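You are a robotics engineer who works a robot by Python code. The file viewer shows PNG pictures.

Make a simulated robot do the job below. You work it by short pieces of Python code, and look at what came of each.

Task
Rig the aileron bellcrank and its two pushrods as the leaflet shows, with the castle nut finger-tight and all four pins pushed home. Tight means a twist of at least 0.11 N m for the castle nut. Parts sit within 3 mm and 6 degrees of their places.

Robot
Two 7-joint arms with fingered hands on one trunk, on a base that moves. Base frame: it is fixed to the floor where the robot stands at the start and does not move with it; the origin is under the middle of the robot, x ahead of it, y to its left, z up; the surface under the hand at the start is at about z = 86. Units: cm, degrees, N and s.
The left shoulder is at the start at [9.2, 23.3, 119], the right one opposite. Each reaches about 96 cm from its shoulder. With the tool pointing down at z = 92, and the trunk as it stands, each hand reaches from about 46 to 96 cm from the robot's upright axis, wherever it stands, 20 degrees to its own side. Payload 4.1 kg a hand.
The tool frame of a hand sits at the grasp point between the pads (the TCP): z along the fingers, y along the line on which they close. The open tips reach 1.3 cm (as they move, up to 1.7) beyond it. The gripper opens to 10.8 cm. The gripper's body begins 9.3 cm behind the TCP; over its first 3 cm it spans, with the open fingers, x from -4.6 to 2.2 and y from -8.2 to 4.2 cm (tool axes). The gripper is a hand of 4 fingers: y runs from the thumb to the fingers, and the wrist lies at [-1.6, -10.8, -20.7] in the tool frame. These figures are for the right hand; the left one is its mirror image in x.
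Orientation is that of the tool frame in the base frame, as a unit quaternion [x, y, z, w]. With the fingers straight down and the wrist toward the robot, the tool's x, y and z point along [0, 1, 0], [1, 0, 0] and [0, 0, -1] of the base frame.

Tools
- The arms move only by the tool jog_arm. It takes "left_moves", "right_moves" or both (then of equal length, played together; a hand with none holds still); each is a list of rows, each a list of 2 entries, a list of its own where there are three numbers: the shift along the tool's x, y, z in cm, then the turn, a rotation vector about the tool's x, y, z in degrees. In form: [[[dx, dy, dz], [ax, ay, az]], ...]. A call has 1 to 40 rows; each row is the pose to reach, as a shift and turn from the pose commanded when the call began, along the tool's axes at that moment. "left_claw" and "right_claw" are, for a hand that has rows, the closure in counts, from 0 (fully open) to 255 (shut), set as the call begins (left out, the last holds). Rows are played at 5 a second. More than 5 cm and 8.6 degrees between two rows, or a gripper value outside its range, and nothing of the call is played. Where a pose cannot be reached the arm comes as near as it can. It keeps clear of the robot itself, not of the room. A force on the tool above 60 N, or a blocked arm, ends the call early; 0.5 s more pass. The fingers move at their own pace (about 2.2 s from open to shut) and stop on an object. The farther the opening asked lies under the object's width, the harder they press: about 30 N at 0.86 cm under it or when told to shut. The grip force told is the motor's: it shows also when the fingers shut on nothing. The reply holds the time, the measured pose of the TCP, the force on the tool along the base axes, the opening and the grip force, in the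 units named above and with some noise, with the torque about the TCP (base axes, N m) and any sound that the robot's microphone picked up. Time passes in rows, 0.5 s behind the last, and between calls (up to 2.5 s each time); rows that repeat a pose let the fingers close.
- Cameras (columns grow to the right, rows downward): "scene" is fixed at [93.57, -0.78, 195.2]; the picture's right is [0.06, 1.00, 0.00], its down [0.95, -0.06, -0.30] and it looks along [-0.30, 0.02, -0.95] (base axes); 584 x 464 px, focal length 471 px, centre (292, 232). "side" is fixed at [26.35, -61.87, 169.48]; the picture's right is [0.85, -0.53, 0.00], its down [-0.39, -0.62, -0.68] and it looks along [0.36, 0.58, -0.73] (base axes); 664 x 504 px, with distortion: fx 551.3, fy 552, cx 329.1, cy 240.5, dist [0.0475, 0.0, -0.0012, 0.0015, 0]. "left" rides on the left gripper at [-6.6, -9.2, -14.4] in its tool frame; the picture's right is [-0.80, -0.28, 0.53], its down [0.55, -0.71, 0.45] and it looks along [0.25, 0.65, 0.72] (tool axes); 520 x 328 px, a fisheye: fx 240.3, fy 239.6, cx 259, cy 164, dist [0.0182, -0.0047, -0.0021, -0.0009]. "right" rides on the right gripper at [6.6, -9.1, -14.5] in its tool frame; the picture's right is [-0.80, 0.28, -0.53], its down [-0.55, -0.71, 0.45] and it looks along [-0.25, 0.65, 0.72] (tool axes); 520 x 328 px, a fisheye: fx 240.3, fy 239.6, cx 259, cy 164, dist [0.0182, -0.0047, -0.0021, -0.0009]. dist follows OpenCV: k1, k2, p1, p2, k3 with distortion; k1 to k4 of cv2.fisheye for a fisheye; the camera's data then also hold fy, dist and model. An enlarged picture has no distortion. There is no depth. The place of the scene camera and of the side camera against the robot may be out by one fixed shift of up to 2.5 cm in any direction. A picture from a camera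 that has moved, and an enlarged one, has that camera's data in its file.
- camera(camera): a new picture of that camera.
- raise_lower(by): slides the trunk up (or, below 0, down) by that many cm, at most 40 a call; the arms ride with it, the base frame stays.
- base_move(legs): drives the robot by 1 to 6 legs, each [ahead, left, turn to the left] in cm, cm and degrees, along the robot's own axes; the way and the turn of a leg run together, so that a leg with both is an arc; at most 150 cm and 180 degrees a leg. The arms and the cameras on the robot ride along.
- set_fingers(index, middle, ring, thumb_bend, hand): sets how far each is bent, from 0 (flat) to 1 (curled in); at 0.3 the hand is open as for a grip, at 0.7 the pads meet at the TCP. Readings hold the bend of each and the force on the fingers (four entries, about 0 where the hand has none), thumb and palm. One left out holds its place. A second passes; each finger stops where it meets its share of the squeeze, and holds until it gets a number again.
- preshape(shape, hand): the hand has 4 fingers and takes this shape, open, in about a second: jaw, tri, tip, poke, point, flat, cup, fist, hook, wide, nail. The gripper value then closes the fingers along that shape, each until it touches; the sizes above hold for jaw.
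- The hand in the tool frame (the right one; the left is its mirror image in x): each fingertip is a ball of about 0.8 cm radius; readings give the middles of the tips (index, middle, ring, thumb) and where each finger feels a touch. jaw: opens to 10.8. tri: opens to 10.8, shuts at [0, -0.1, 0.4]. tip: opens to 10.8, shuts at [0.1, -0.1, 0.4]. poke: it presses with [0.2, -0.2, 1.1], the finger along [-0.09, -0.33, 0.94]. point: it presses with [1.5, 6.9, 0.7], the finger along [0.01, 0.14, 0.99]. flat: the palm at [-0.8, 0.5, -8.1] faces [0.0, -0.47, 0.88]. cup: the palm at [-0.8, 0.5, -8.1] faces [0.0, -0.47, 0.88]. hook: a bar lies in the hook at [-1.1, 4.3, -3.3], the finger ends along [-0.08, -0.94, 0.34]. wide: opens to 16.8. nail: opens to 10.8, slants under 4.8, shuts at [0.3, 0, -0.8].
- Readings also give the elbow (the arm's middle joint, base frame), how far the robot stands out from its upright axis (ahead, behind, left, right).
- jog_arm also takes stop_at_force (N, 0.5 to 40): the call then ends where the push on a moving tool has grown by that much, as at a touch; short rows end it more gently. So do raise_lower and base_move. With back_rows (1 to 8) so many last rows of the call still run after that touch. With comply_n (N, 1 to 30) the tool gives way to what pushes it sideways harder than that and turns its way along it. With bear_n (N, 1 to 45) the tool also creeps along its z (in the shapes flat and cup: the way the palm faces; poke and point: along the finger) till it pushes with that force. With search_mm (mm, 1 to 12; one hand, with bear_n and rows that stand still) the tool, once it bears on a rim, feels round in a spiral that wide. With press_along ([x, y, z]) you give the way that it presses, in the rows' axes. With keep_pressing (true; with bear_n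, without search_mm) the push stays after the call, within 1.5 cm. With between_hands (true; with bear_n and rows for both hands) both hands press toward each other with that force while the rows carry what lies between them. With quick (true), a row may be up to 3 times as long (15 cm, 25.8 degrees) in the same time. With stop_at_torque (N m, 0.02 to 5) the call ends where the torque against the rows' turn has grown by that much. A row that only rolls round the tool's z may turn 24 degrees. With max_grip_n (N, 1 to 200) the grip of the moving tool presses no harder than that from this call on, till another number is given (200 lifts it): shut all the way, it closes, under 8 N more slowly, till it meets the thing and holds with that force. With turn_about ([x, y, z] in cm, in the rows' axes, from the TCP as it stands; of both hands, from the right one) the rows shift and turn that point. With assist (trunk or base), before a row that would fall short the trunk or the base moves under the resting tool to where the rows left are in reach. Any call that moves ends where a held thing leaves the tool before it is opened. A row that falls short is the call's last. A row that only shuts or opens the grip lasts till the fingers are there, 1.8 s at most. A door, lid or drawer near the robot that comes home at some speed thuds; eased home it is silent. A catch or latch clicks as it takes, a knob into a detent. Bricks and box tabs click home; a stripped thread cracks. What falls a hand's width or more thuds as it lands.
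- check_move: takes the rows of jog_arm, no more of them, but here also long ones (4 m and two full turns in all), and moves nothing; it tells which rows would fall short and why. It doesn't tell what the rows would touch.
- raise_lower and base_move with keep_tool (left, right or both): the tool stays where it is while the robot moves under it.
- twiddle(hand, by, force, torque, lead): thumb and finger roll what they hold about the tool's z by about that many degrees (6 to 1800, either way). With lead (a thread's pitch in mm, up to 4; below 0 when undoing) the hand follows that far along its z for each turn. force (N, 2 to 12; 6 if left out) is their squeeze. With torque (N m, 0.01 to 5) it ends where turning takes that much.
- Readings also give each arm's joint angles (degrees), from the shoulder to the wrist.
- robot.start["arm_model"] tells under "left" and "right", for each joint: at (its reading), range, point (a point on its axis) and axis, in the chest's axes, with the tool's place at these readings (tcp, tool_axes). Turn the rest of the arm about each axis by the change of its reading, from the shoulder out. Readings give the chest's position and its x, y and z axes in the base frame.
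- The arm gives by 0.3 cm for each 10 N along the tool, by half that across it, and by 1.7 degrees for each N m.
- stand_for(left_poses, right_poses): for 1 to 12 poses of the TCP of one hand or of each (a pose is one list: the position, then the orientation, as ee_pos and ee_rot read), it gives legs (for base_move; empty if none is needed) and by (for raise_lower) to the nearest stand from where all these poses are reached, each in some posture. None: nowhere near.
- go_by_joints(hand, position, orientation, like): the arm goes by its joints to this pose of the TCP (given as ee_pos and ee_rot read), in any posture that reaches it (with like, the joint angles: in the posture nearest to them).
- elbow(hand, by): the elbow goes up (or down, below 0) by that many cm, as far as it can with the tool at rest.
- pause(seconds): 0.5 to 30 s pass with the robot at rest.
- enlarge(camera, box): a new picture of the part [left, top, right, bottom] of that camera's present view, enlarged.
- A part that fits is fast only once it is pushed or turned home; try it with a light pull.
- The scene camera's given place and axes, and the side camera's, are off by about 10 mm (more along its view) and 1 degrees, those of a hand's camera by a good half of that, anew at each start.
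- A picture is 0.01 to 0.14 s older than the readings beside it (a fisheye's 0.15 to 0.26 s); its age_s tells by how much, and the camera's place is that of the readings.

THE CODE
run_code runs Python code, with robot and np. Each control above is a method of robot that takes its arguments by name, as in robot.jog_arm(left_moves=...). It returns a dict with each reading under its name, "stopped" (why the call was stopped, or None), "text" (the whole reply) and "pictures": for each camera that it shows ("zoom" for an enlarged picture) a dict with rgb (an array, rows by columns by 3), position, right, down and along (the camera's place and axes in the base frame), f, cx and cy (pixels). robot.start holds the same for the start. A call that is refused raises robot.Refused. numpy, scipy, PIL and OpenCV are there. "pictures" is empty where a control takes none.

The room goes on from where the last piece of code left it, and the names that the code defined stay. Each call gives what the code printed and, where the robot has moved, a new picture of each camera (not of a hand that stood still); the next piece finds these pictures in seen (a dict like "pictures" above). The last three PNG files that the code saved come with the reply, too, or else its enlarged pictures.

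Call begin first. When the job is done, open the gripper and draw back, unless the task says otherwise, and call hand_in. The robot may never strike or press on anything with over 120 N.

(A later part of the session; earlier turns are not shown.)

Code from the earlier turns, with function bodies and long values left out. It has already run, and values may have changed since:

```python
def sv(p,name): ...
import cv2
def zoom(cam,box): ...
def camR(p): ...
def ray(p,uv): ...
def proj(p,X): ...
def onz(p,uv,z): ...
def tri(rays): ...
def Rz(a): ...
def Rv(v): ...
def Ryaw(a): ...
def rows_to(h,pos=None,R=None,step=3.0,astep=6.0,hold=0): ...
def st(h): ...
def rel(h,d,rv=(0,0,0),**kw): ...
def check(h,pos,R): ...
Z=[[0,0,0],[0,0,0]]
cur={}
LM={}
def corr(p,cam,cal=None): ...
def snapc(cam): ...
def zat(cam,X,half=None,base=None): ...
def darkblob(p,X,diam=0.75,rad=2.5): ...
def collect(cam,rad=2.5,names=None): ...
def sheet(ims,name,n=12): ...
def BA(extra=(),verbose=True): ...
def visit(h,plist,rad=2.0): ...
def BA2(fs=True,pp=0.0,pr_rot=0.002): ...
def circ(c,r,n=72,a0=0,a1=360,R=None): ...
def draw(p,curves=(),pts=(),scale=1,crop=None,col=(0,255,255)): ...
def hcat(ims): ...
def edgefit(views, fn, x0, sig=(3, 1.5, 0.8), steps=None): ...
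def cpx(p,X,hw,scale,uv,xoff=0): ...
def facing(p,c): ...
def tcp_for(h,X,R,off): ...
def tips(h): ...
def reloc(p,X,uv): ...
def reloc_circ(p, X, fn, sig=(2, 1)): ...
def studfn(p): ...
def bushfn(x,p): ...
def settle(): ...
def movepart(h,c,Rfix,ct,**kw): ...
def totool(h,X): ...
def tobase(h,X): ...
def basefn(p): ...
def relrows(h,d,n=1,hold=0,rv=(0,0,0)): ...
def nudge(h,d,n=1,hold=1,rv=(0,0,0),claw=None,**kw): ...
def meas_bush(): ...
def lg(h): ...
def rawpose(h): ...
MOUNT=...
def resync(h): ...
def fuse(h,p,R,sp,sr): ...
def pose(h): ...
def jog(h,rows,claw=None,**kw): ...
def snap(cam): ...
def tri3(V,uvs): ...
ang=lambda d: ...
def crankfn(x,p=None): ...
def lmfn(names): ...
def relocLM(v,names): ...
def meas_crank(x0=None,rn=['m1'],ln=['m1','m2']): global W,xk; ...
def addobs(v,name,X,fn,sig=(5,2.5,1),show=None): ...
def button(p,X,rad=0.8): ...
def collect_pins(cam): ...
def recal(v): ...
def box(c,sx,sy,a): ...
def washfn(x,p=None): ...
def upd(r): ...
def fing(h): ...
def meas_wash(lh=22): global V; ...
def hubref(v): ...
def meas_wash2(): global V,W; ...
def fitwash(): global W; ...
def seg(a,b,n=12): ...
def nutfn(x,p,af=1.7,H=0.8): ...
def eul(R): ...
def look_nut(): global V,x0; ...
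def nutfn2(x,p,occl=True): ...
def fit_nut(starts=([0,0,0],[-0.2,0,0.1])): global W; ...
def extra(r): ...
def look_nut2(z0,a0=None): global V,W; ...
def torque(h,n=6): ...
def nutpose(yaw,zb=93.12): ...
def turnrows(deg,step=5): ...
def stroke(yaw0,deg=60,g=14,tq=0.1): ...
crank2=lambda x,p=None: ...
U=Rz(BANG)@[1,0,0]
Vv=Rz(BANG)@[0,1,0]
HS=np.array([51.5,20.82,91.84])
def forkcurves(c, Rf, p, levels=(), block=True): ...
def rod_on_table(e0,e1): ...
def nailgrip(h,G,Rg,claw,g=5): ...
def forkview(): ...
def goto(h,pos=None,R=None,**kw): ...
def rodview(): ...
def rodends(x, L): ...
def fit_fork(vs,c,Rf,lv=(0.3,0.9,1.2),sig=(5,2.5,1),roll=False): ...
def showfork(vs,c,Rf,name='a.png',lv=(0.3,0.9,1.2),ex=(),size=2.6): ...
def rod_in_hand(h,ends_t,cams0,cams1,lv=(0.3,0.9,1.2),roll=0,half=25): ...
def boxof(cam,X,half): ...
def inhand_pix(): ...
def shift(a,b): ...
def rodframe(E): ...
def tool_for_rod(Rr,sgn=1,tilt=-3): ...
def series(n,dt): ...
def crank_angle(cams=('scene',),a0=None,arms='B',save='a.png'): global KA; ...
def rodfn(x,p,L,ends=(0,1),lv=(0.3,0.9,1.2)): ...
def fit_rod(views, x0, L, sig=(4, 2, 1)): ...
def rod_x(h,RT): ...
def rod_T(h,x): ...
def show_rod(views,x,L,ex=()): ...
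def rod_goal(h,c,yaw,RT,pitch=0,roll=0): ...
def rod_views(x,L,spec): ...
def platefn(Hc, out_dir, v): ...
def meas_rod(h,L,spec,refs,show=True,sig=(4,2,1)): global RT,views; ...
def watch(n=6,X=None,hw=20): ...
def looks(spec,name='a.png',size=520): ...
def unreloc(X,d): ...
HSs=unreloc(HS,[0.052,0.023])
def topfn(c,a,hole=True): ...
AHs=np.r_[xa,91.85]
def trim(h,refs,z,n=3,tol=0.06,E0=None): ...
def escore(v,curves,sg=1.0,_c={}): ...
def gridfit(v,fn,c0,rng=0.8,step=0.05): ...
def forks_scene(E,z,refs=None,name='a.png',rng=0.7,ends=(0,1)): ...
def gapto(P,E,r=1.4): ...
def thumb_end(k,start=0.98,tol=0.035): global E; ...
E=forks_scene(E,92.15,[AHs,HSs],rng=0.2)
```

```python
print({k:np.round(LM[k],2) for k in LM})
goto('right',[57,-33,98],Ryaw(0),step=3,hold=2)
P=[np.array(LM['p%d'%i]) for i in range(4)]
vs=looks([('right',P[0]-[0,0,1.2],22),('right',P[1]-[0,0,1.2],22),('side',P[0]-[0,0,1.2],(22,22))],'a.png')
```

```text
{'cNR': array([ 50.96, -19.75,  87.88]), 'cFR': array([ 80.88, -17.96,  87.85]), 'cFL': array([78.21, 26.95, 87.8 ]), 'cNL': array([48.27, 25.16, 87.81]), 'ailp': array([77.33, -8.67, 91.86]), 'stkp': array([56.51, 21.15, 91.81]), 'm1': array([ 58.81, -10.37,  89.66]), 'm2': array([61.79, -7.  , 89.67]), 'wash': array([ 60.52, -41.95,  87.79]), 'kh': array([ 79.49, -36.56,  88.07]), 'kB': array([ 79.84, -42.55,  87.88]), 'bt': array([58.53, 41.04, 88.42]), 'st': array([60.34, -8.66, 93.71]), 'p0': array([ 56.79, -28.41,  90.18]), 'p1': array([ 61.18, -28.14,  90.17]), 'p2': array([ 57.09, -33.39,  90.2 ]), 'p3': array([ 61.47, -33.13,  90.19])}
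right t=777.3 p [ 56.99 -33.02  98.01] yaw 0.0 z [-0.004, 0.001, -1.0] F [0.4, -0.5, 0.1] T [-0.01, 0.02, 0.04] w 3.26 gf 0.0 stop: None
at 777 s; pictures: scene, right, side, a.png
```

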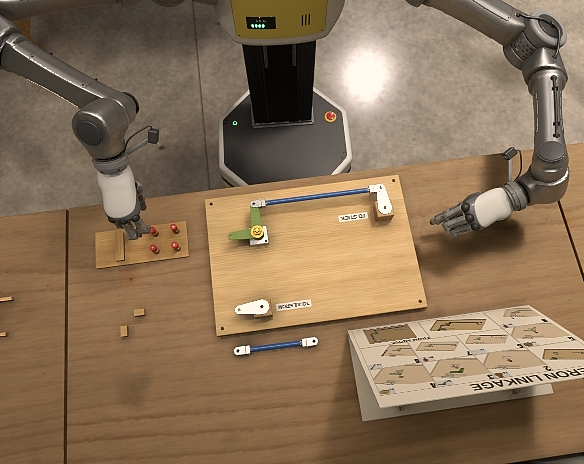

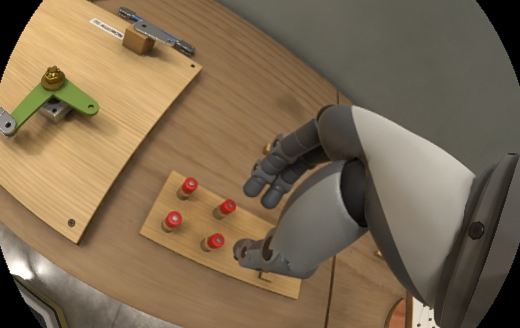

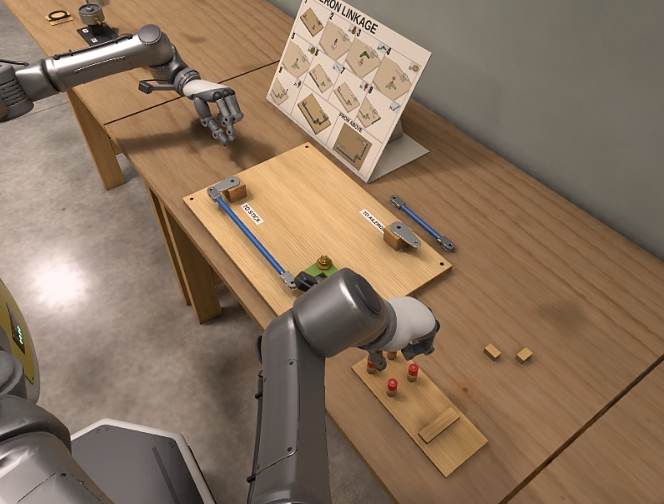

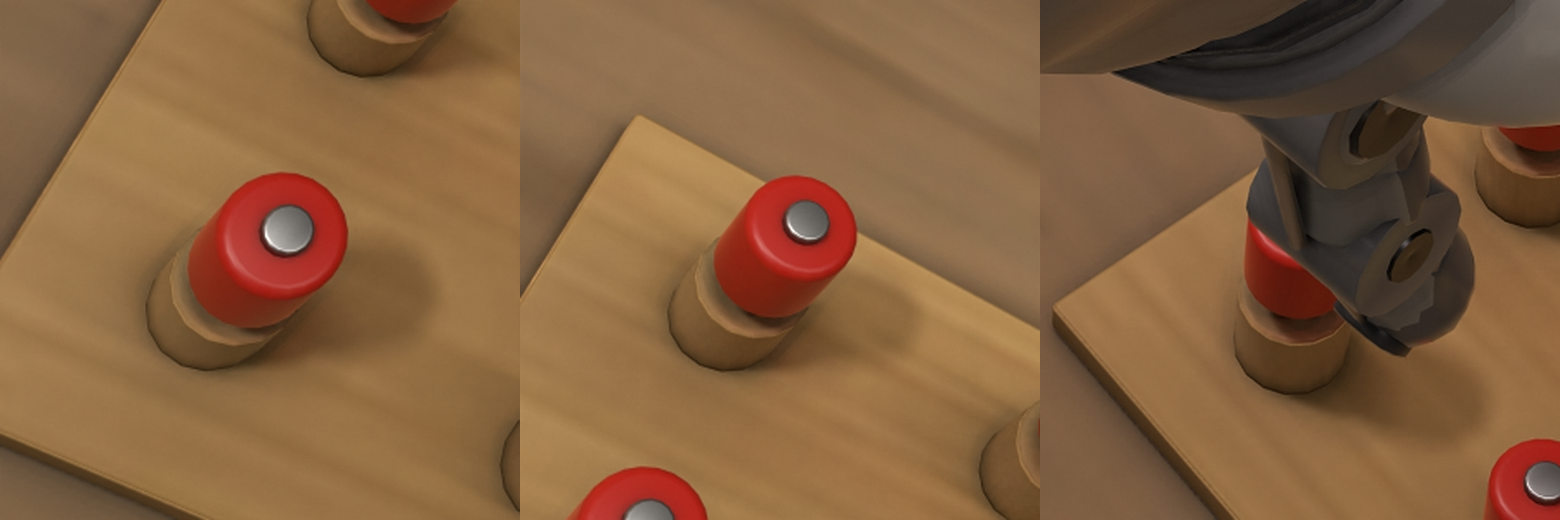

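```python
def relocpin(v,X):
    b=button(v,X); 
    return reloc(v,X,(b[1]+0.5,b[2]+0.5)) if b else v
ims=[]
vv=[relocpin(vs[0],P[0]),relocpin(vs[1],P[1]),relocpin(zat('side',P[2]-[0,0,1.2],(22,22)),P[2])]
for v,X in zip(vv,[P[0],P[1],P[2]]):
    f=facing(v,X)
    def fn(x,p): return [circ(np.r_[X[:2],x[1]],x[0],24,f+100,f+260),circ(np.r_[X[:2],x[2]],x[0],24,f-80,f+80),seg(np.r_[X[:2],x[1]]+Rz(f+90)@[x[0],0,0],np.r_[X[:2],x[2]]+Rz(f+90)@[x[0],0,0]),seg(np.r_[X[:2],x[1]]+Rz(f-90)@[x[0],0,0],np.r_[X[:2],x[2]]+Rz(f-90)@[x[0],0,0])]
    x=edgefit([v],fn,[0.72,89.95,88.7],sig=(4,2,1)); print(x)
    ex=[circ(np.r_[X[:2],z],0.8,24,f-80,f+80) for z in (88.0,86.6)]
    ims.append(cv2.resize(draw(v,fn(x,v)+ex,crop=(X-[0,0,1.5],170),scale=2),(520,520),interpolation=cv2.INTER_AREA))
sv(hcat(ims),'a.png')
```

```text
[ 0.74 89.97 88.68]
[ 0.74 89.96 88.66]
[ 0.74 89.96 88.68]
at 777 s; pictures: a.png
```

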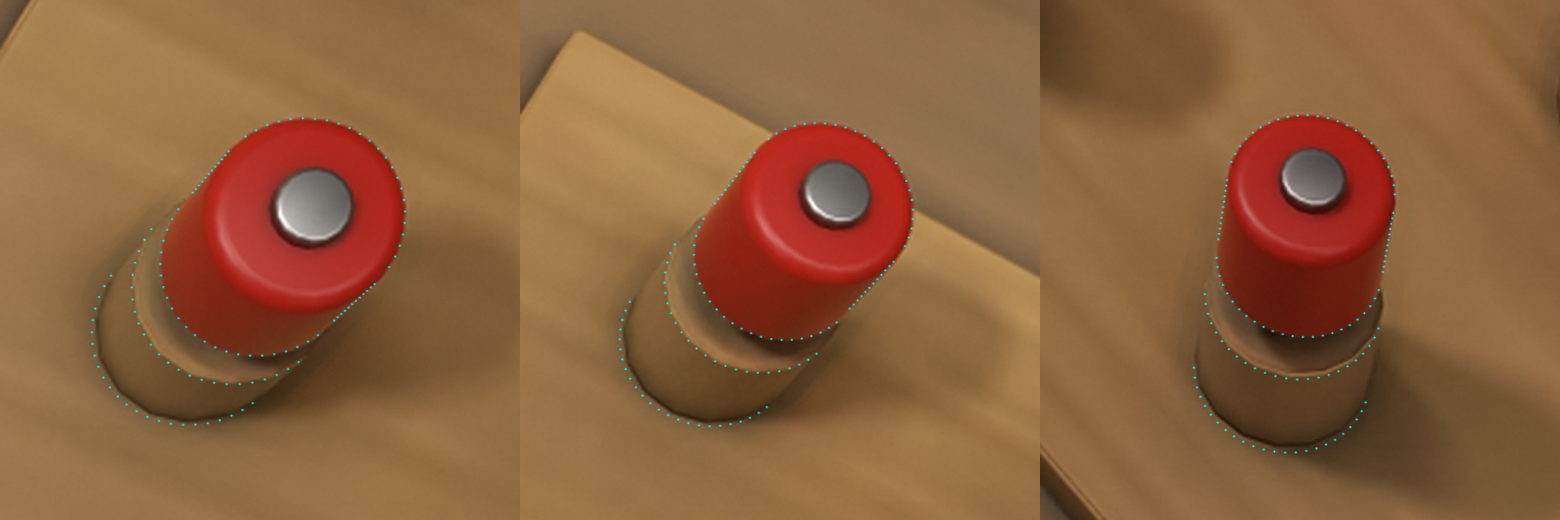

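```python
def pin_seen(h,X):
    snap(h); v=zat(h,X-[0,0,0.5],24); b=button(v,X)
    if b is None: return None,v
    return onz(v,(b[1]+0.5,b[2]+0.5),X[2]),v
def over_pin(X,yaw,claw=192,h='right'):
    R=Ryaw(yaw); G=tcp_for(h,np.r_[X[:2],89.6],R,[0,0.05,0.35])
    goto(h,G+[0,0,3.0],R,step=2.5,hold=2,claw=claw); Xs,v=pin_seen(h,X); print('seen',Xs,'LM',X)
    return G,R,v
G,Rg,v=over_pin(P[1],35); fing('right'); sv(v,'a.png')
```

```text
right t=779.3 p [ 61.2  -28.13  92.94] yaw 34.8 z [0.006, -0.003, -1.0] F [-0.2, 0.1, 0.9] T [0.02, 0.0, 0.03] w 2.63 gf 0.0 stop: None
seen [ 61.01 -28.1   90.17] LM [ 61.18 -28.14  90.17]
tri w 2.63 bend [0.6, 0.6, 0.95, 0.6] tips [[1.03, 2.09, 0.45], [-0.89, 2.1, 0.45], [-0.07, -2.18, 0.23]] ff [0.1, 0.0, 0.0, 0.1, 0.0, 0.0] touch None mean [-0.09, 0.38, -0.3]
at 779 s; pictures: scene, right, side, a.png
```

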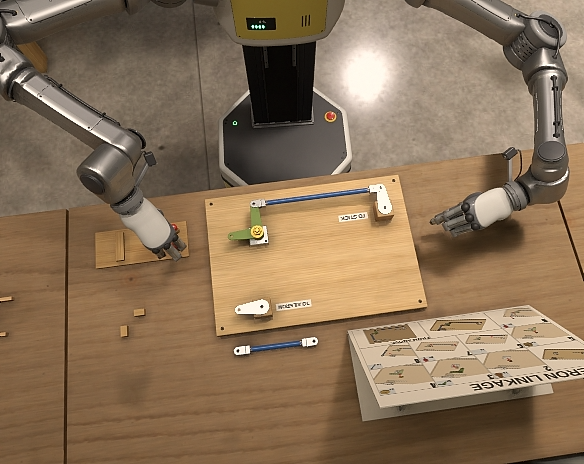

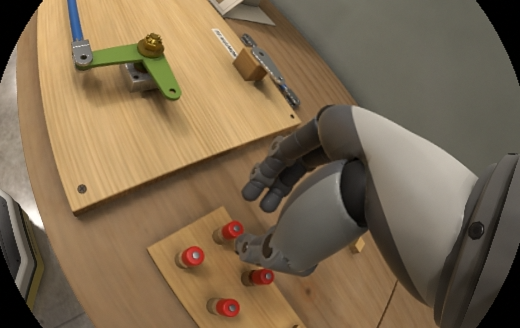

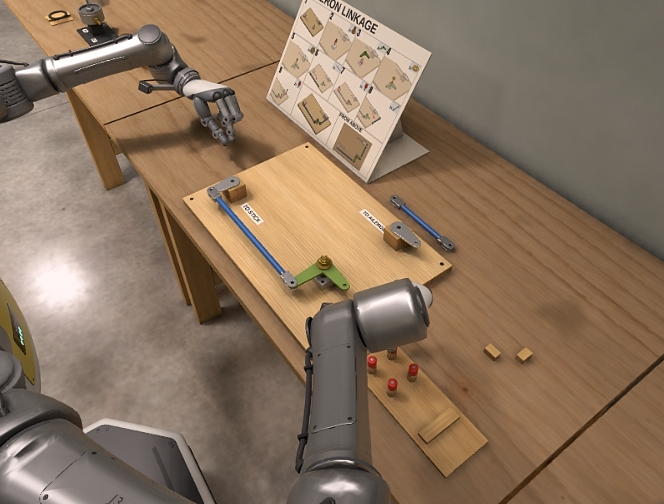

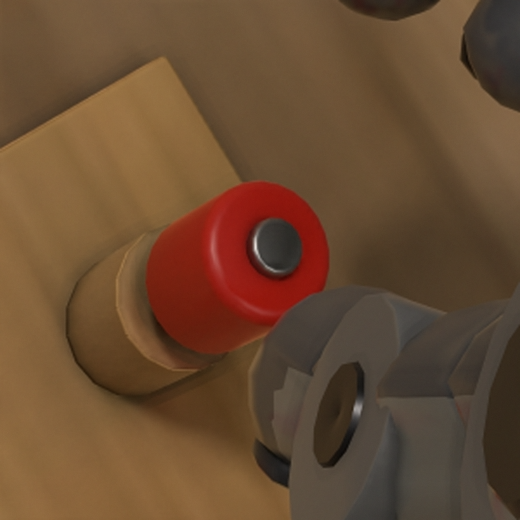

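```python
def picpose(h):
    c=cur[h]; u,_,vt=np.linalg.svd(camR(c).T); R=u@vt@MOUNT[h][1].T; return np.array(c['position'])-R@MOUNT[h][0],R
def asest(v,h):
    p0,R0_=picpose(h); p,R=pose(h); Q=R@R0_.T; w=dict(v)
    w['position']=p+Q@(np.array(v['position'])-p0)
    for k in('right','down','along'): w[k]=Q@np.array(v[k])
    return w
def pin_seen(h,X):
    snap(h); v=asest(zat(h,X-[0,0,0.5],24),h); b=button(v,X)
    if b is None: return None,v
    return onz(v,(b[1]+0.5,b[2]+0.5),X[2]),v
Xs,v=pin_seen('right',P[1]); print(Xs)
goto('right',G+(Xs-P[1])*0.7,Rg,step=0.6,hold=2,stop_at_force=5)
Xs,v=pin_seen('right',P[1]); print(Xs,totool('right',Xs)); sv(v,'a.png'); fing('right')
```

```text
[ 61.08 -28.11  90.17]
right t=781.0 p [ 61.16 -28.19  89.94] yaw 35.0 z [0.001, -0.0, -1.0] F [0.0, -0.3, -0.2] T [0.02, 0.0, -0.02] w 2.63 gf 0.1 stop: None
[ 61.11 -28.08  90.17] [ 0.15 -0.02 -0.21]
tri w 2.63 bend [0.6, 0.6, 0.95, 0.6] tips [[1.03, 2.09, 0.45], [-0.89, 2.1, 0.45], [-0.07, -2.18, 0.23]] ff [0.0, 0.1, 0.0, 0.1, 0.0, 0.0] touch None mean [-0.11, 0.2, -0.42]
at 781 s; pictures: scene, right, side, a.png
```

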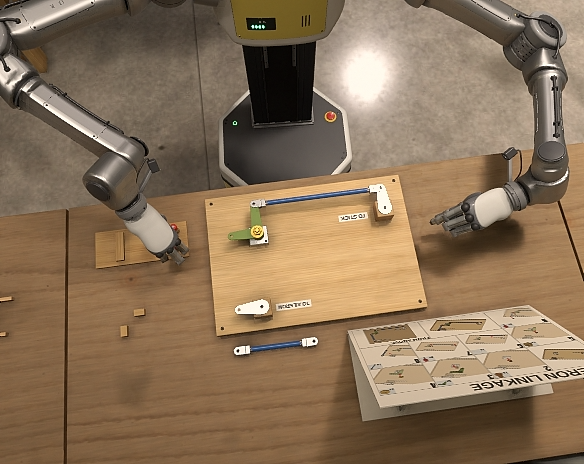

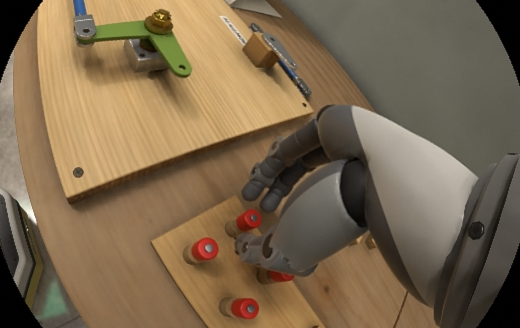

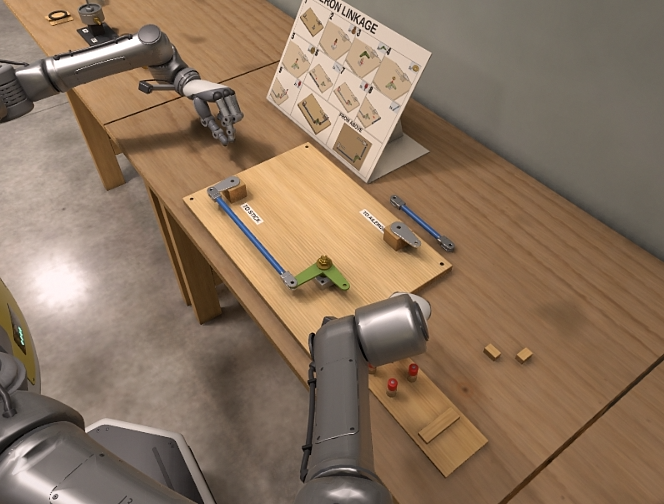

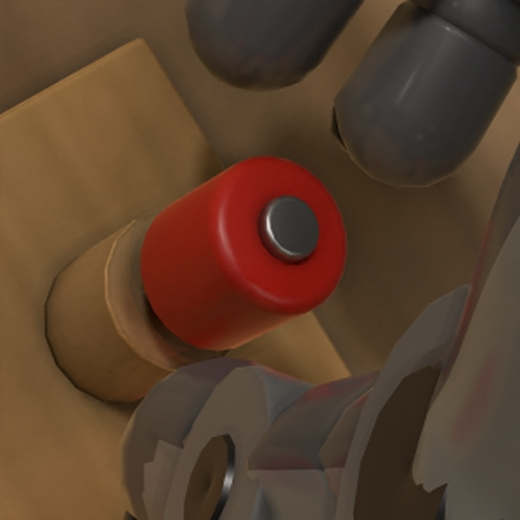

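```python
jog('right',[[[0.1,-0.1,0],[0,0,0]]]*2)
jog('right',[Z]*8,255,max_grip_n=10); st('right'); fing('right')
Xs,v=pin_seen('right',P[1]); print(Xs,None if Xs is None else totool('right',Xs)); sv(v,'a.png'); print(torque('right',2))
```

```text
right t=784.3 p [ 61.07 -28.17  89.97] yaw 34.9 z [0.002, 0.001, -1.0] F [0.1, 0.5, -0.3] T [-0.03, -0.02, -0.01] w 0.75 gf 7.6 stop: None
tri w 0.75 bend [0.69, 0.69, 1.0, 0.66] tips [[0.92, 0.89, 0.38], [-1.04, 0.94, 0.38], [0.0, -1.34, 0.27]] ff [3.0, 3.2, 0.0, 0.1, 6.2, 0.0] touch [[0.44, 0.53, 0.41], [-0.59, 0.43, 0.35], None, [0.03, -0.78, 0.29]] mean [0.06, -0.12, 0.04]
[ 61.25 -28.09  90.17] [-0.06  0.2  -0.25]
(array([-0.01, -0.01, -0.03]), array([-0.06, -0.14, -0.24]))
at 785 s; pictures: scene, right, side, a.png
```

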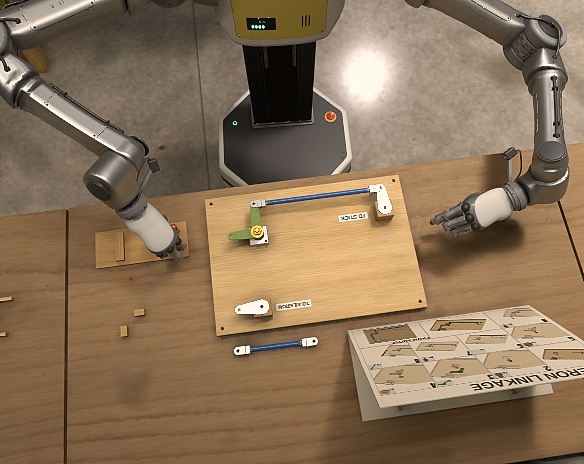

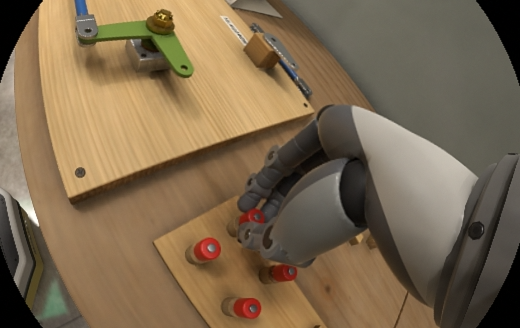

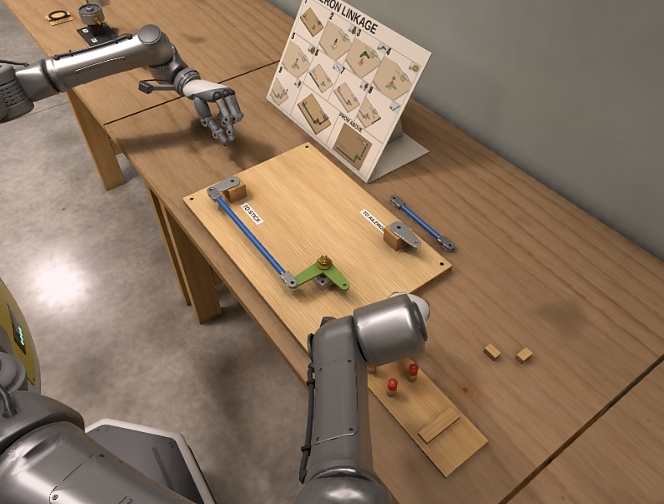

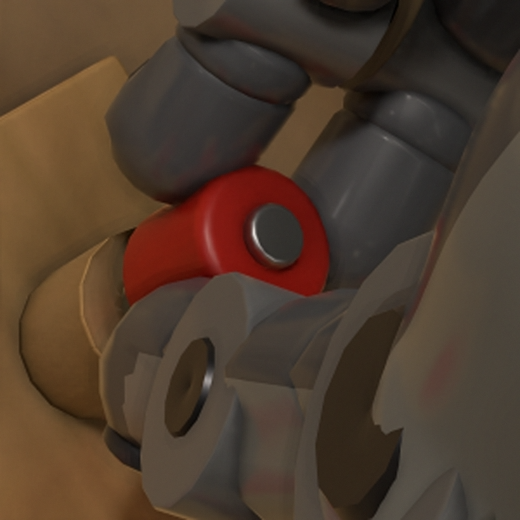

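```python
nudge('right',[0,0,2.4],8,0,stop_at_force=6)
nudge('right',[0,0,5],3,1); fing('right')
p,R=pose('right')
vs=looks([('right',p-[0,0,1.5],22),('side',p-[0,0,1.5],(20,20)),('scene',p-[0,0,1.5],(20,20))],'a.png')
```

```text
right t=787.4 p [ 61.05 -28.15  92.32] yaw 35.0 z [0.003, 0.001, -1.0] F [-0.8, -1.3, -1.2] T [0.01, 0.0, -0.01] w 0.77 gf 8.3 stop: None
right t=788.7 p [ 61.06 -28.18  97.33] yaw 35.0 z [0.003, 0.001, -1.0] F [0.0, 0.1, -1.0] T [0.0, -0.03, 0.02] w 0.76 gf 8.3 stop: None
tri w 0.76 bend [0.69, 0.68, 1.0, 0.66] tips [[0.92, 0.89, 0.38], [-0.95, 1.07, 0.42], [0.0, -1.34, 0.27]] ff [3.3, 3.1, 0.1, 0.1, 6.0, 0.1] touch [[0.5, 0.48, 0.38], [-0.54, 0.4, 0.38], None, [0.05, -0.63, 0.2]] mean None
at 789 s; pictures: scene, right, side, a.png
```

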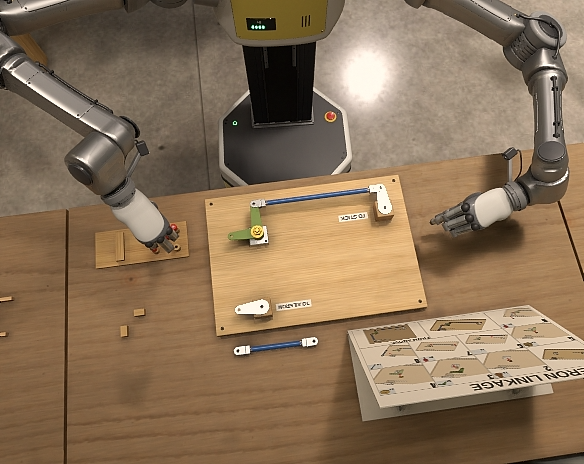

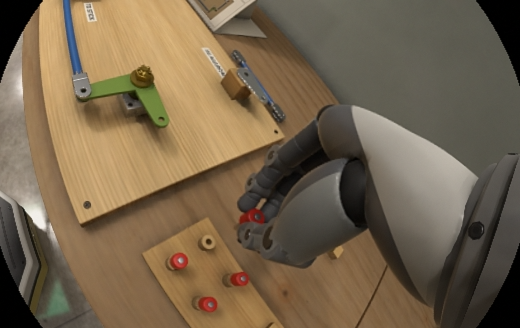

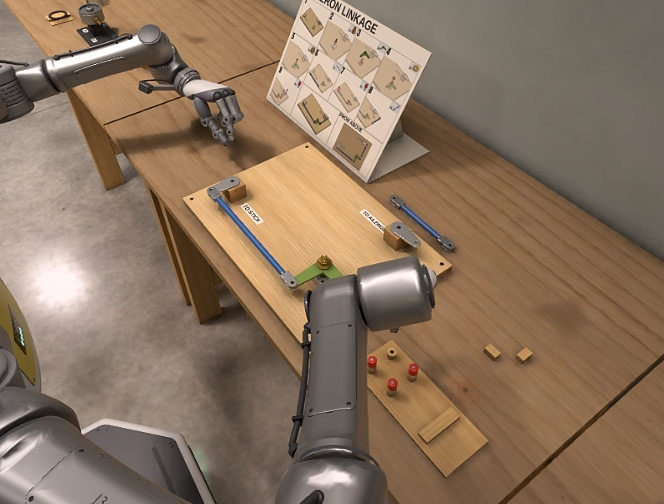

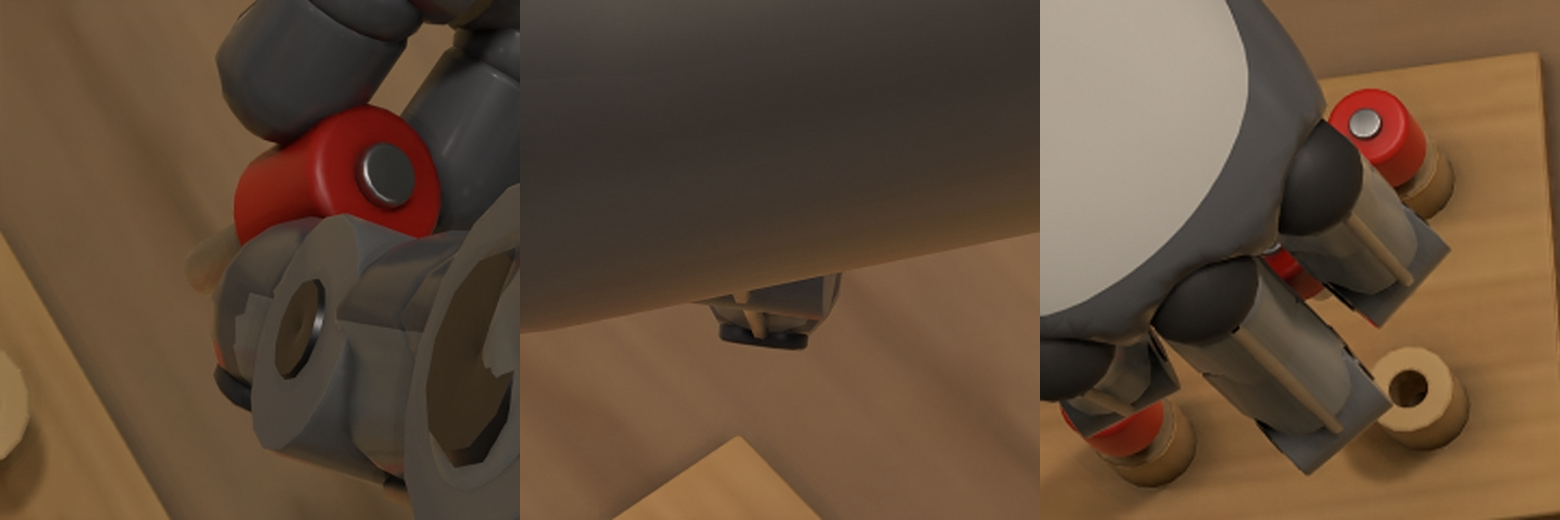

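```python
goto('right',[58,-15,100],Ryaw(15),step=3,hold=0,quiet=True)
goto('right',[HS[0],HS[1],99],Ryaw(0),step=3,hold=0,quiet=True)
goto('right',[HS[0],HS[1],96.4],Ryaw(0),step=1,hold=3); fing('right')
vs=looks([('right',HS+[0,0,1.5],26),('left',HS+[0,0,2.0],30),('scene',HS+[0,0,1.5],(20,20))],'a.png')
```

```text
right t=796.0 p [51.47 20.79 96.38] yaw 0.0 z [-0.003, 0.001, -1.0] F [-0.2, 0.0, -0.7] T [-0.03, 0.0, -0.01] w 0.83 gf 10.5 stop: None
tri w 0.83 bend [0.69, 0.69, 1.0, 0.65] tips [[1.0, 0.94, 0.44], [-1.02, 0.85, 0.45], [-0.05, -1.35, 0.25]] ff [3.8, 4.4, 0.0, 0.0, 7.1, 0.1] touch [[0.56, 0.54, 0.42], [-0.58, 0.44, 0.46], None, [0.03, -0.55, 0.25]] mean [-0.05, -0.04, -0.32]
at 796 s; pictures: scene, right, side, a.png
```

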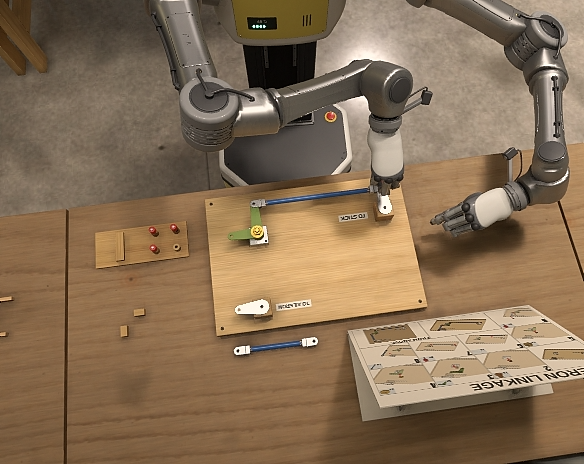

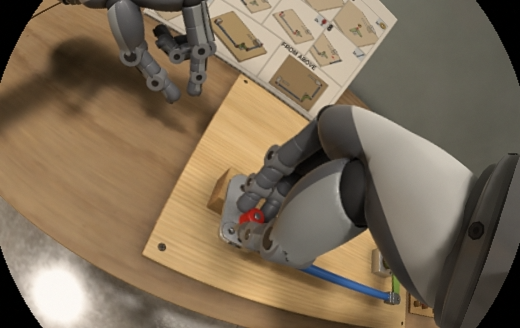

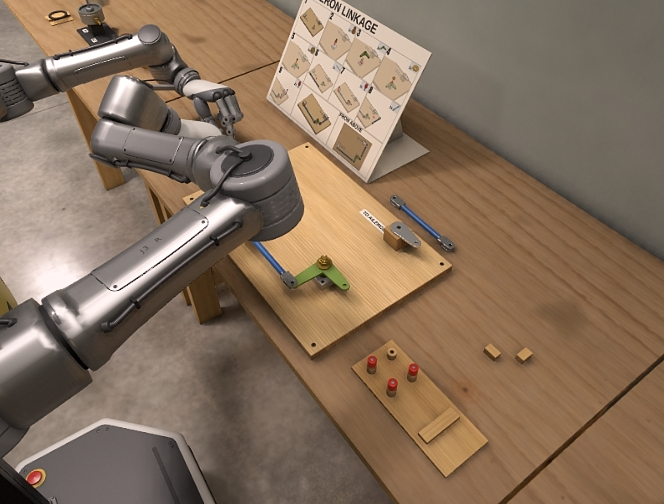

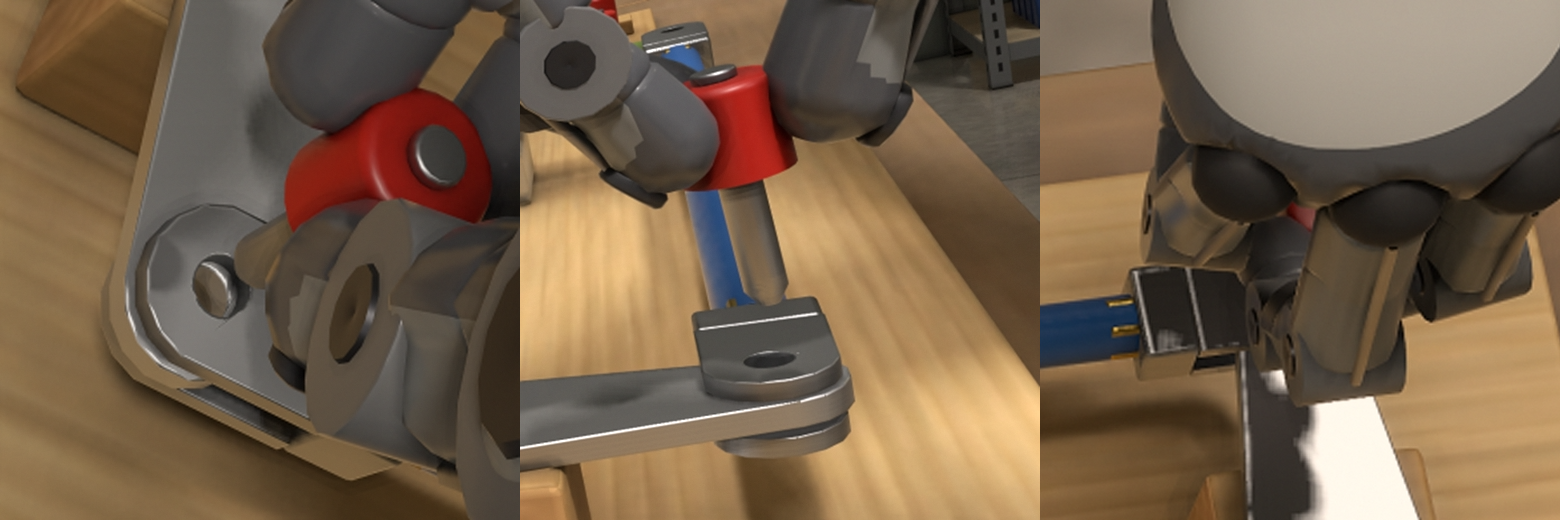

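```python
PL=1.9
def pinfn(x,p,shaft=True):
    c=np.array(x[:3]); Rp=Rv([x[3],x[4],0]); a=Rp[:,2]; d=Rp.T@(p['position']-c); f=np.degrees(np.arctan2(d[1],d[0]))
    el=np.arctan2(d[2],np.hypot(d[0],d[1])); L=lambda r,an,z:c+Rp@(Rz(an)@[r,0,0]+[0,0,z])
    o=[circ(c+a*0.05,0.745,20,f-80,f+80,R=Rp),circ(c+a*1.35,0.735,14,f+105,f+255,R=Rp),circ(c+a*1.56,0.28,20,R=Rp)]
    for s in(90,-90): o.append(seg(L(0.75,f+s,0.1),L(0.75,f+s,1.3),8))
    if shaft:
        z0=-min(1.2,0.69*np.tan(el)+0.1)
        for s in(90,-90): o.append(seg(L(0.3,f+s,z0),L(0.3,f+s,-PL+0.25),14))
        if el<0.6: o.append(circ(c-a*PL,0.18,8,f-80,f+80,R=Rp))
        else: o.append(circ(c-a*(PL-0.2),0.3,10,f-80,f+80,R=Rp))
    return o
def holefn(a0):
    return lambda c:[circ(c,0.335,32),circ(c,0.88,24,a0-85,a0+85)]
FS=HS+(E[1]-HSs); FS[2]=92.15; print(FS)
vr,d=reloc_circ(vs[0],FS,holefn(93.3),sig=(4,2,1)); print(d)
vl,d=reloc_circ(vs[1],FS,holefn(93.3),sig=(4,2,1)); print(d)
p,R=pose('right'); x0=np.r_[p+R@[0,0,1.35],0,0]
xp=edgefit([vr,vl],pinfn,x0,sig=(5,3,1.5,1),steps=[.02,.02,.02,.7,.7]); print(x0,xp)
def pintip(x): return np.array(x[:3])-Rv([x[3],x[4],0])[:,2]*PL
print('tip',pintip(xp),'vs hole',pintip(xp)-FS)
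sv(hcat([cv2.resize(draw(v,pinfn(xp,v)+holefn(93.3)(FS),scale=2),(780,780),interpolation=cv2.INTER_AREA) for v in(vr,vl)]),'a.png')
```

```text
[51.58 20.75 92.15]
[0.09 0.06]
[0.06 0.16]
[51.43 20.78 94.95  0.    0.  ] [51.54 20.88 95.13  1.24  3.43]
tip [51.43 20.92 93.23] vs hole [-0.15  0.16  1.08]
at 796 s; pictures: a.png
```

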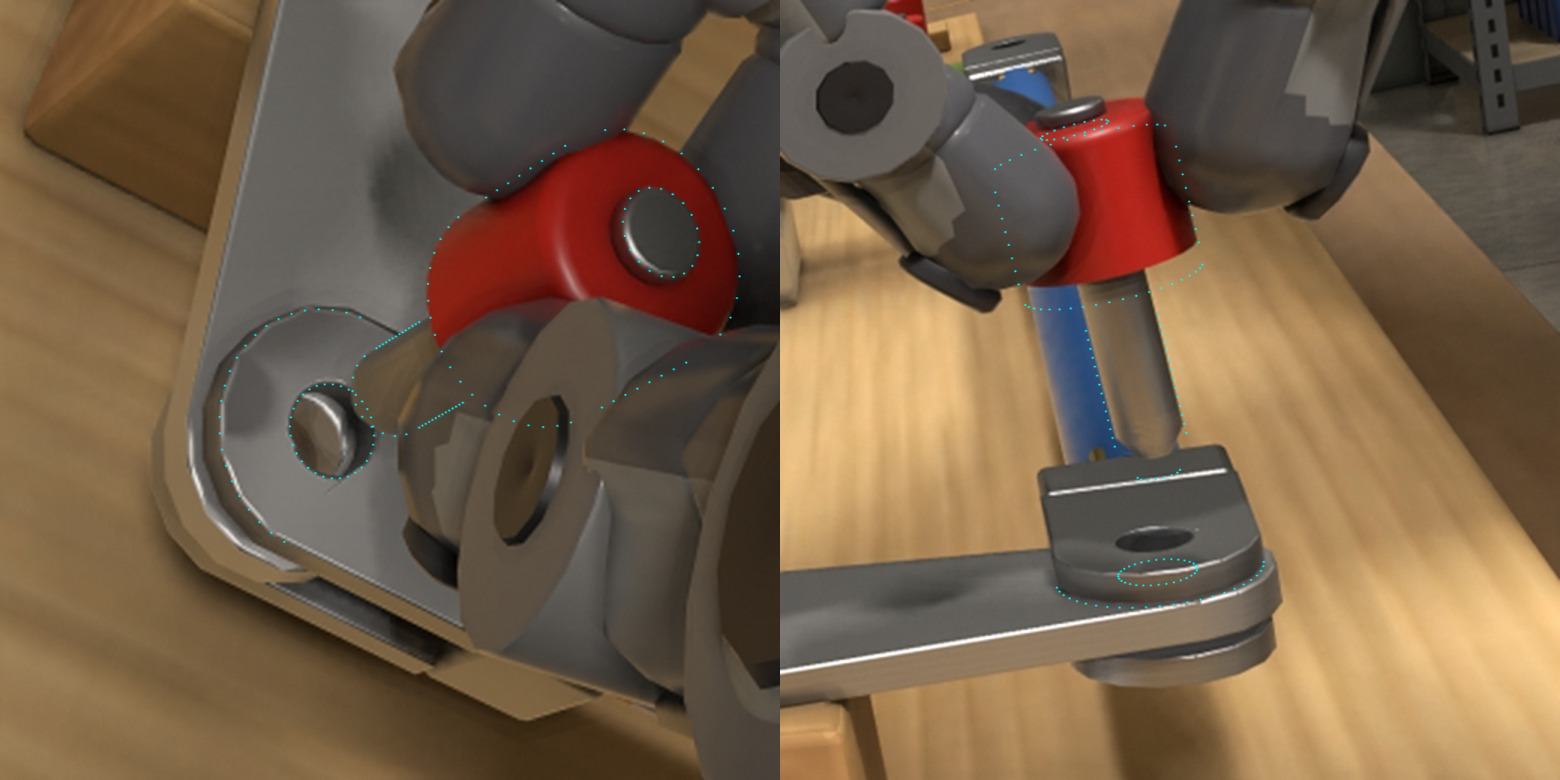

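```python
def reloc_grid(v,X,fn,rng=0.35,step=0.025):
    o=v['position']; d=(X-o)/np.linalg.norm(X-o); a=np.cross(d,[0,0,1]);a/=np.linalg.norm(a); b=np.cross(d,a)
    g=np.arange(-rng,rng+1e-6,step); _,s,t=max((escore(v,fn(X+a*s+b*t),1.3),s,t) for s in g for t in g)
    x=edgefit([v],lambda x,p_:fn(X+a*x[0]+b*x[1]),[s,t],sig=(1.2,),steps=[.01,.01])
    return reloc(v,X,proj(v,X+a*x[0]+b*x[1])),x
def forkfn(a0,v,X):
    f=facing(v,X); d=(f-a0+180)%360-180; b0,b1=max(-85,d-70),min(85,d+70)
    def fn(c):
        o=[circ(c,0.335,40),circ(c,0.88,24,a0-85,a0+85)]
        if b1-b0>20: o+=[circ(c-[0,0,z],0.88,12,a0+b0,a0+b1) for z in(0.3,1.2)]
        return o
    return fn
def fit_pin(vs,F,a0,x0,name='a.png',rl=True):
    V=[]
    for v in vs:
        if rl: v,d=reloc_grid(v,F,forkfn(a0,v,F)); print('  reloc',v['cam'],d)
        V.append(v)
    best=None
    for dz in(-0.15,0,0.15):
        x=edgefit(V,pinfn,np.array(x0)+[0,0,dz,0,0],sig=(4,2,1),steps=[.02,.02,.02,.7,.7]); s=sum(escore(v,pinfn(x,v)) for v in V)
        if best is None or s>best[0]: best=(s,x)
    x=best[1]; print('pin',x,'tip-hole',pintip(x)-F)
    sv(hcat([cv2.resize(draw(v,pinfn(x,v)+forkfn(a0,v,F)(F),scale=2),(int(760*v['rgb'].shape[1]/v['rgb'].shape[0]),760),interpolation=cv2.INTER_AREA) for v in V]),name)
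    return x,V
xp,V=fit_pin(vs[:2],FS,93.3,x0+[0,0,0.15,0,2])
```

```text
reloc right [0.08 0.06]
  reloc left [ 0.08 -0.17]
pin [51.59 20.83 95.01  1.63  3.94] tip-hole [-0.12  0.13  0.96]
at 796 s; pictures: a.png
```

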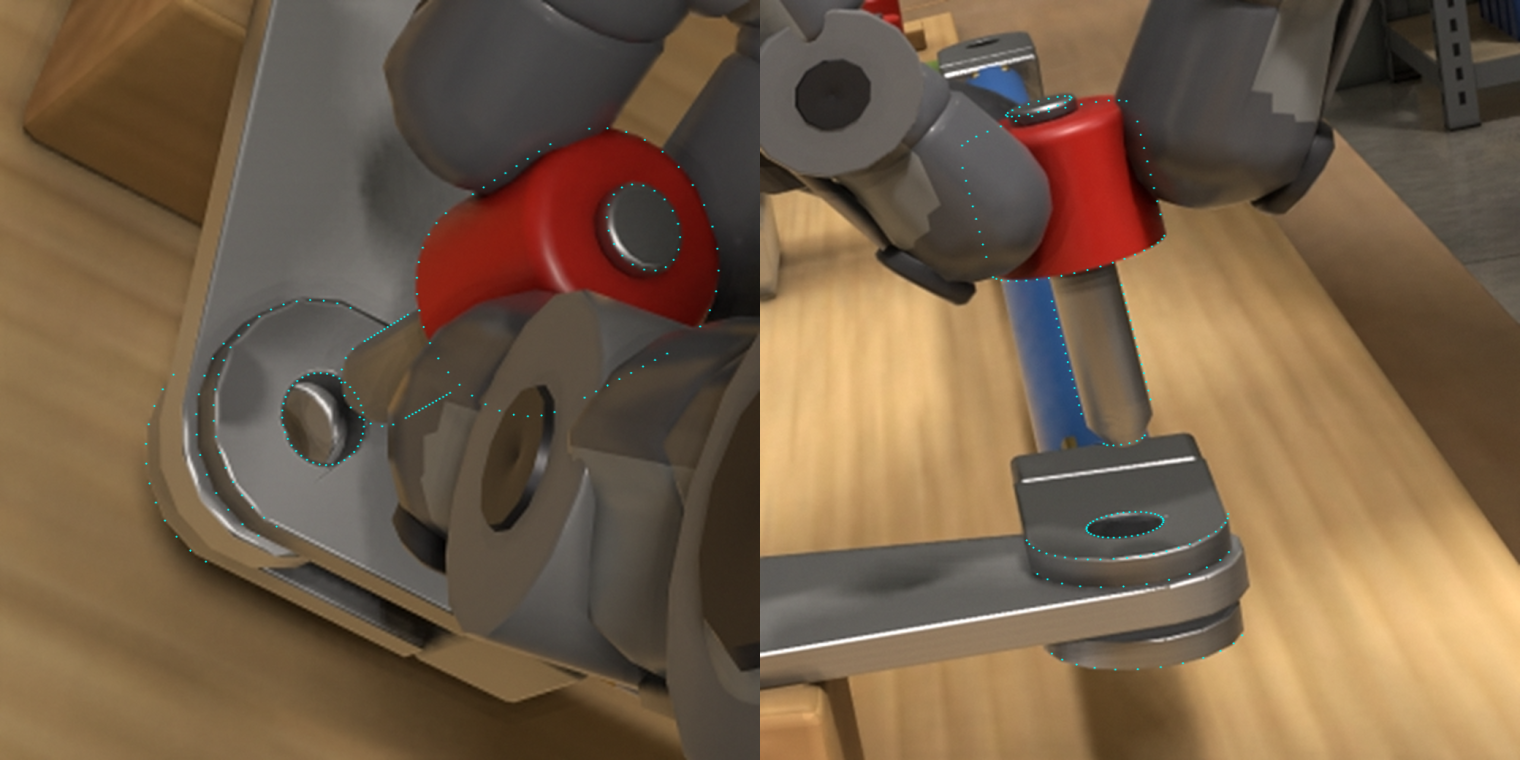

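```python
def pin_to(h,x,T,**kw):
    global PT
    p,R=pose(h); Q=Rv([x[3],x[4],0]).T; t=pintip(x)
    PT=(R.T@(np.array(x[:3])-p),R.T@Rv([x[3],x[4],0])[:,2])
    goto(h,np.array(T)+Q@(p-t),Q@R,**kw)
def pin_pred(h):
    p,R=pose(h); a=R@PT[1]; return np.r_[p+R@PT[0],-np.degrees(np.arcsin(a[1])),np.degrees(np.arcsin(a[0]))]
def pin_views(F,cams=('right','left'),up=1.3):
    for c in cams: snap(c)
    return [zat(c,F+[0,0,up if c!='left' else up+0.3],{'right':24,'left':26,'scene':(20,20),'side':(20,20)}[c]) for c in cams]
AIM=FS+0.35*np.r_[(HS-FS)[:2],0]
pin_to('right',xp,AIM+[0,0,0.3],step=0.3,astep=1.5,hold=3)
xp,V=fit_pin(pin_views(FS),FS,93.3,pin_pred('right')); fing('right')
```

```text
right t=797.7 p [51.32 20.75 95.65] yaw 0.1 z [0.063, -0.028, -0.998] F [0.1, -0.1, -0.1] T [0.01, -0.02, 0.01] w 0.84 gf 9.4 stop: None
  reloc right [-0.03  0.16]
  reloc left [ 0.07 -0.13]
pin [51.54 20.73 94.43 -0.82  0.1 ] tip-hole [-0.04 -0.05  0.38]
tri w 0.84 bend [0.7, 0.69, 1.0, 0.65] tips [[1.0, 0.94, 0.44], [-1.02, 0.85, 0.45], [-0.05, -1.35, 0.25]] ff [3.8, 4.4, 0.0, 0.1, 7.0, 0.0] touch [[0.62, 0.56, 0.41], [-0.56, 0.49, 0.35], None, [0.0, -0.63, 0.34]] mean [-0.13, 0.01, 0.0]
at 798 s; pictures: scene, right, side, a.png
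```

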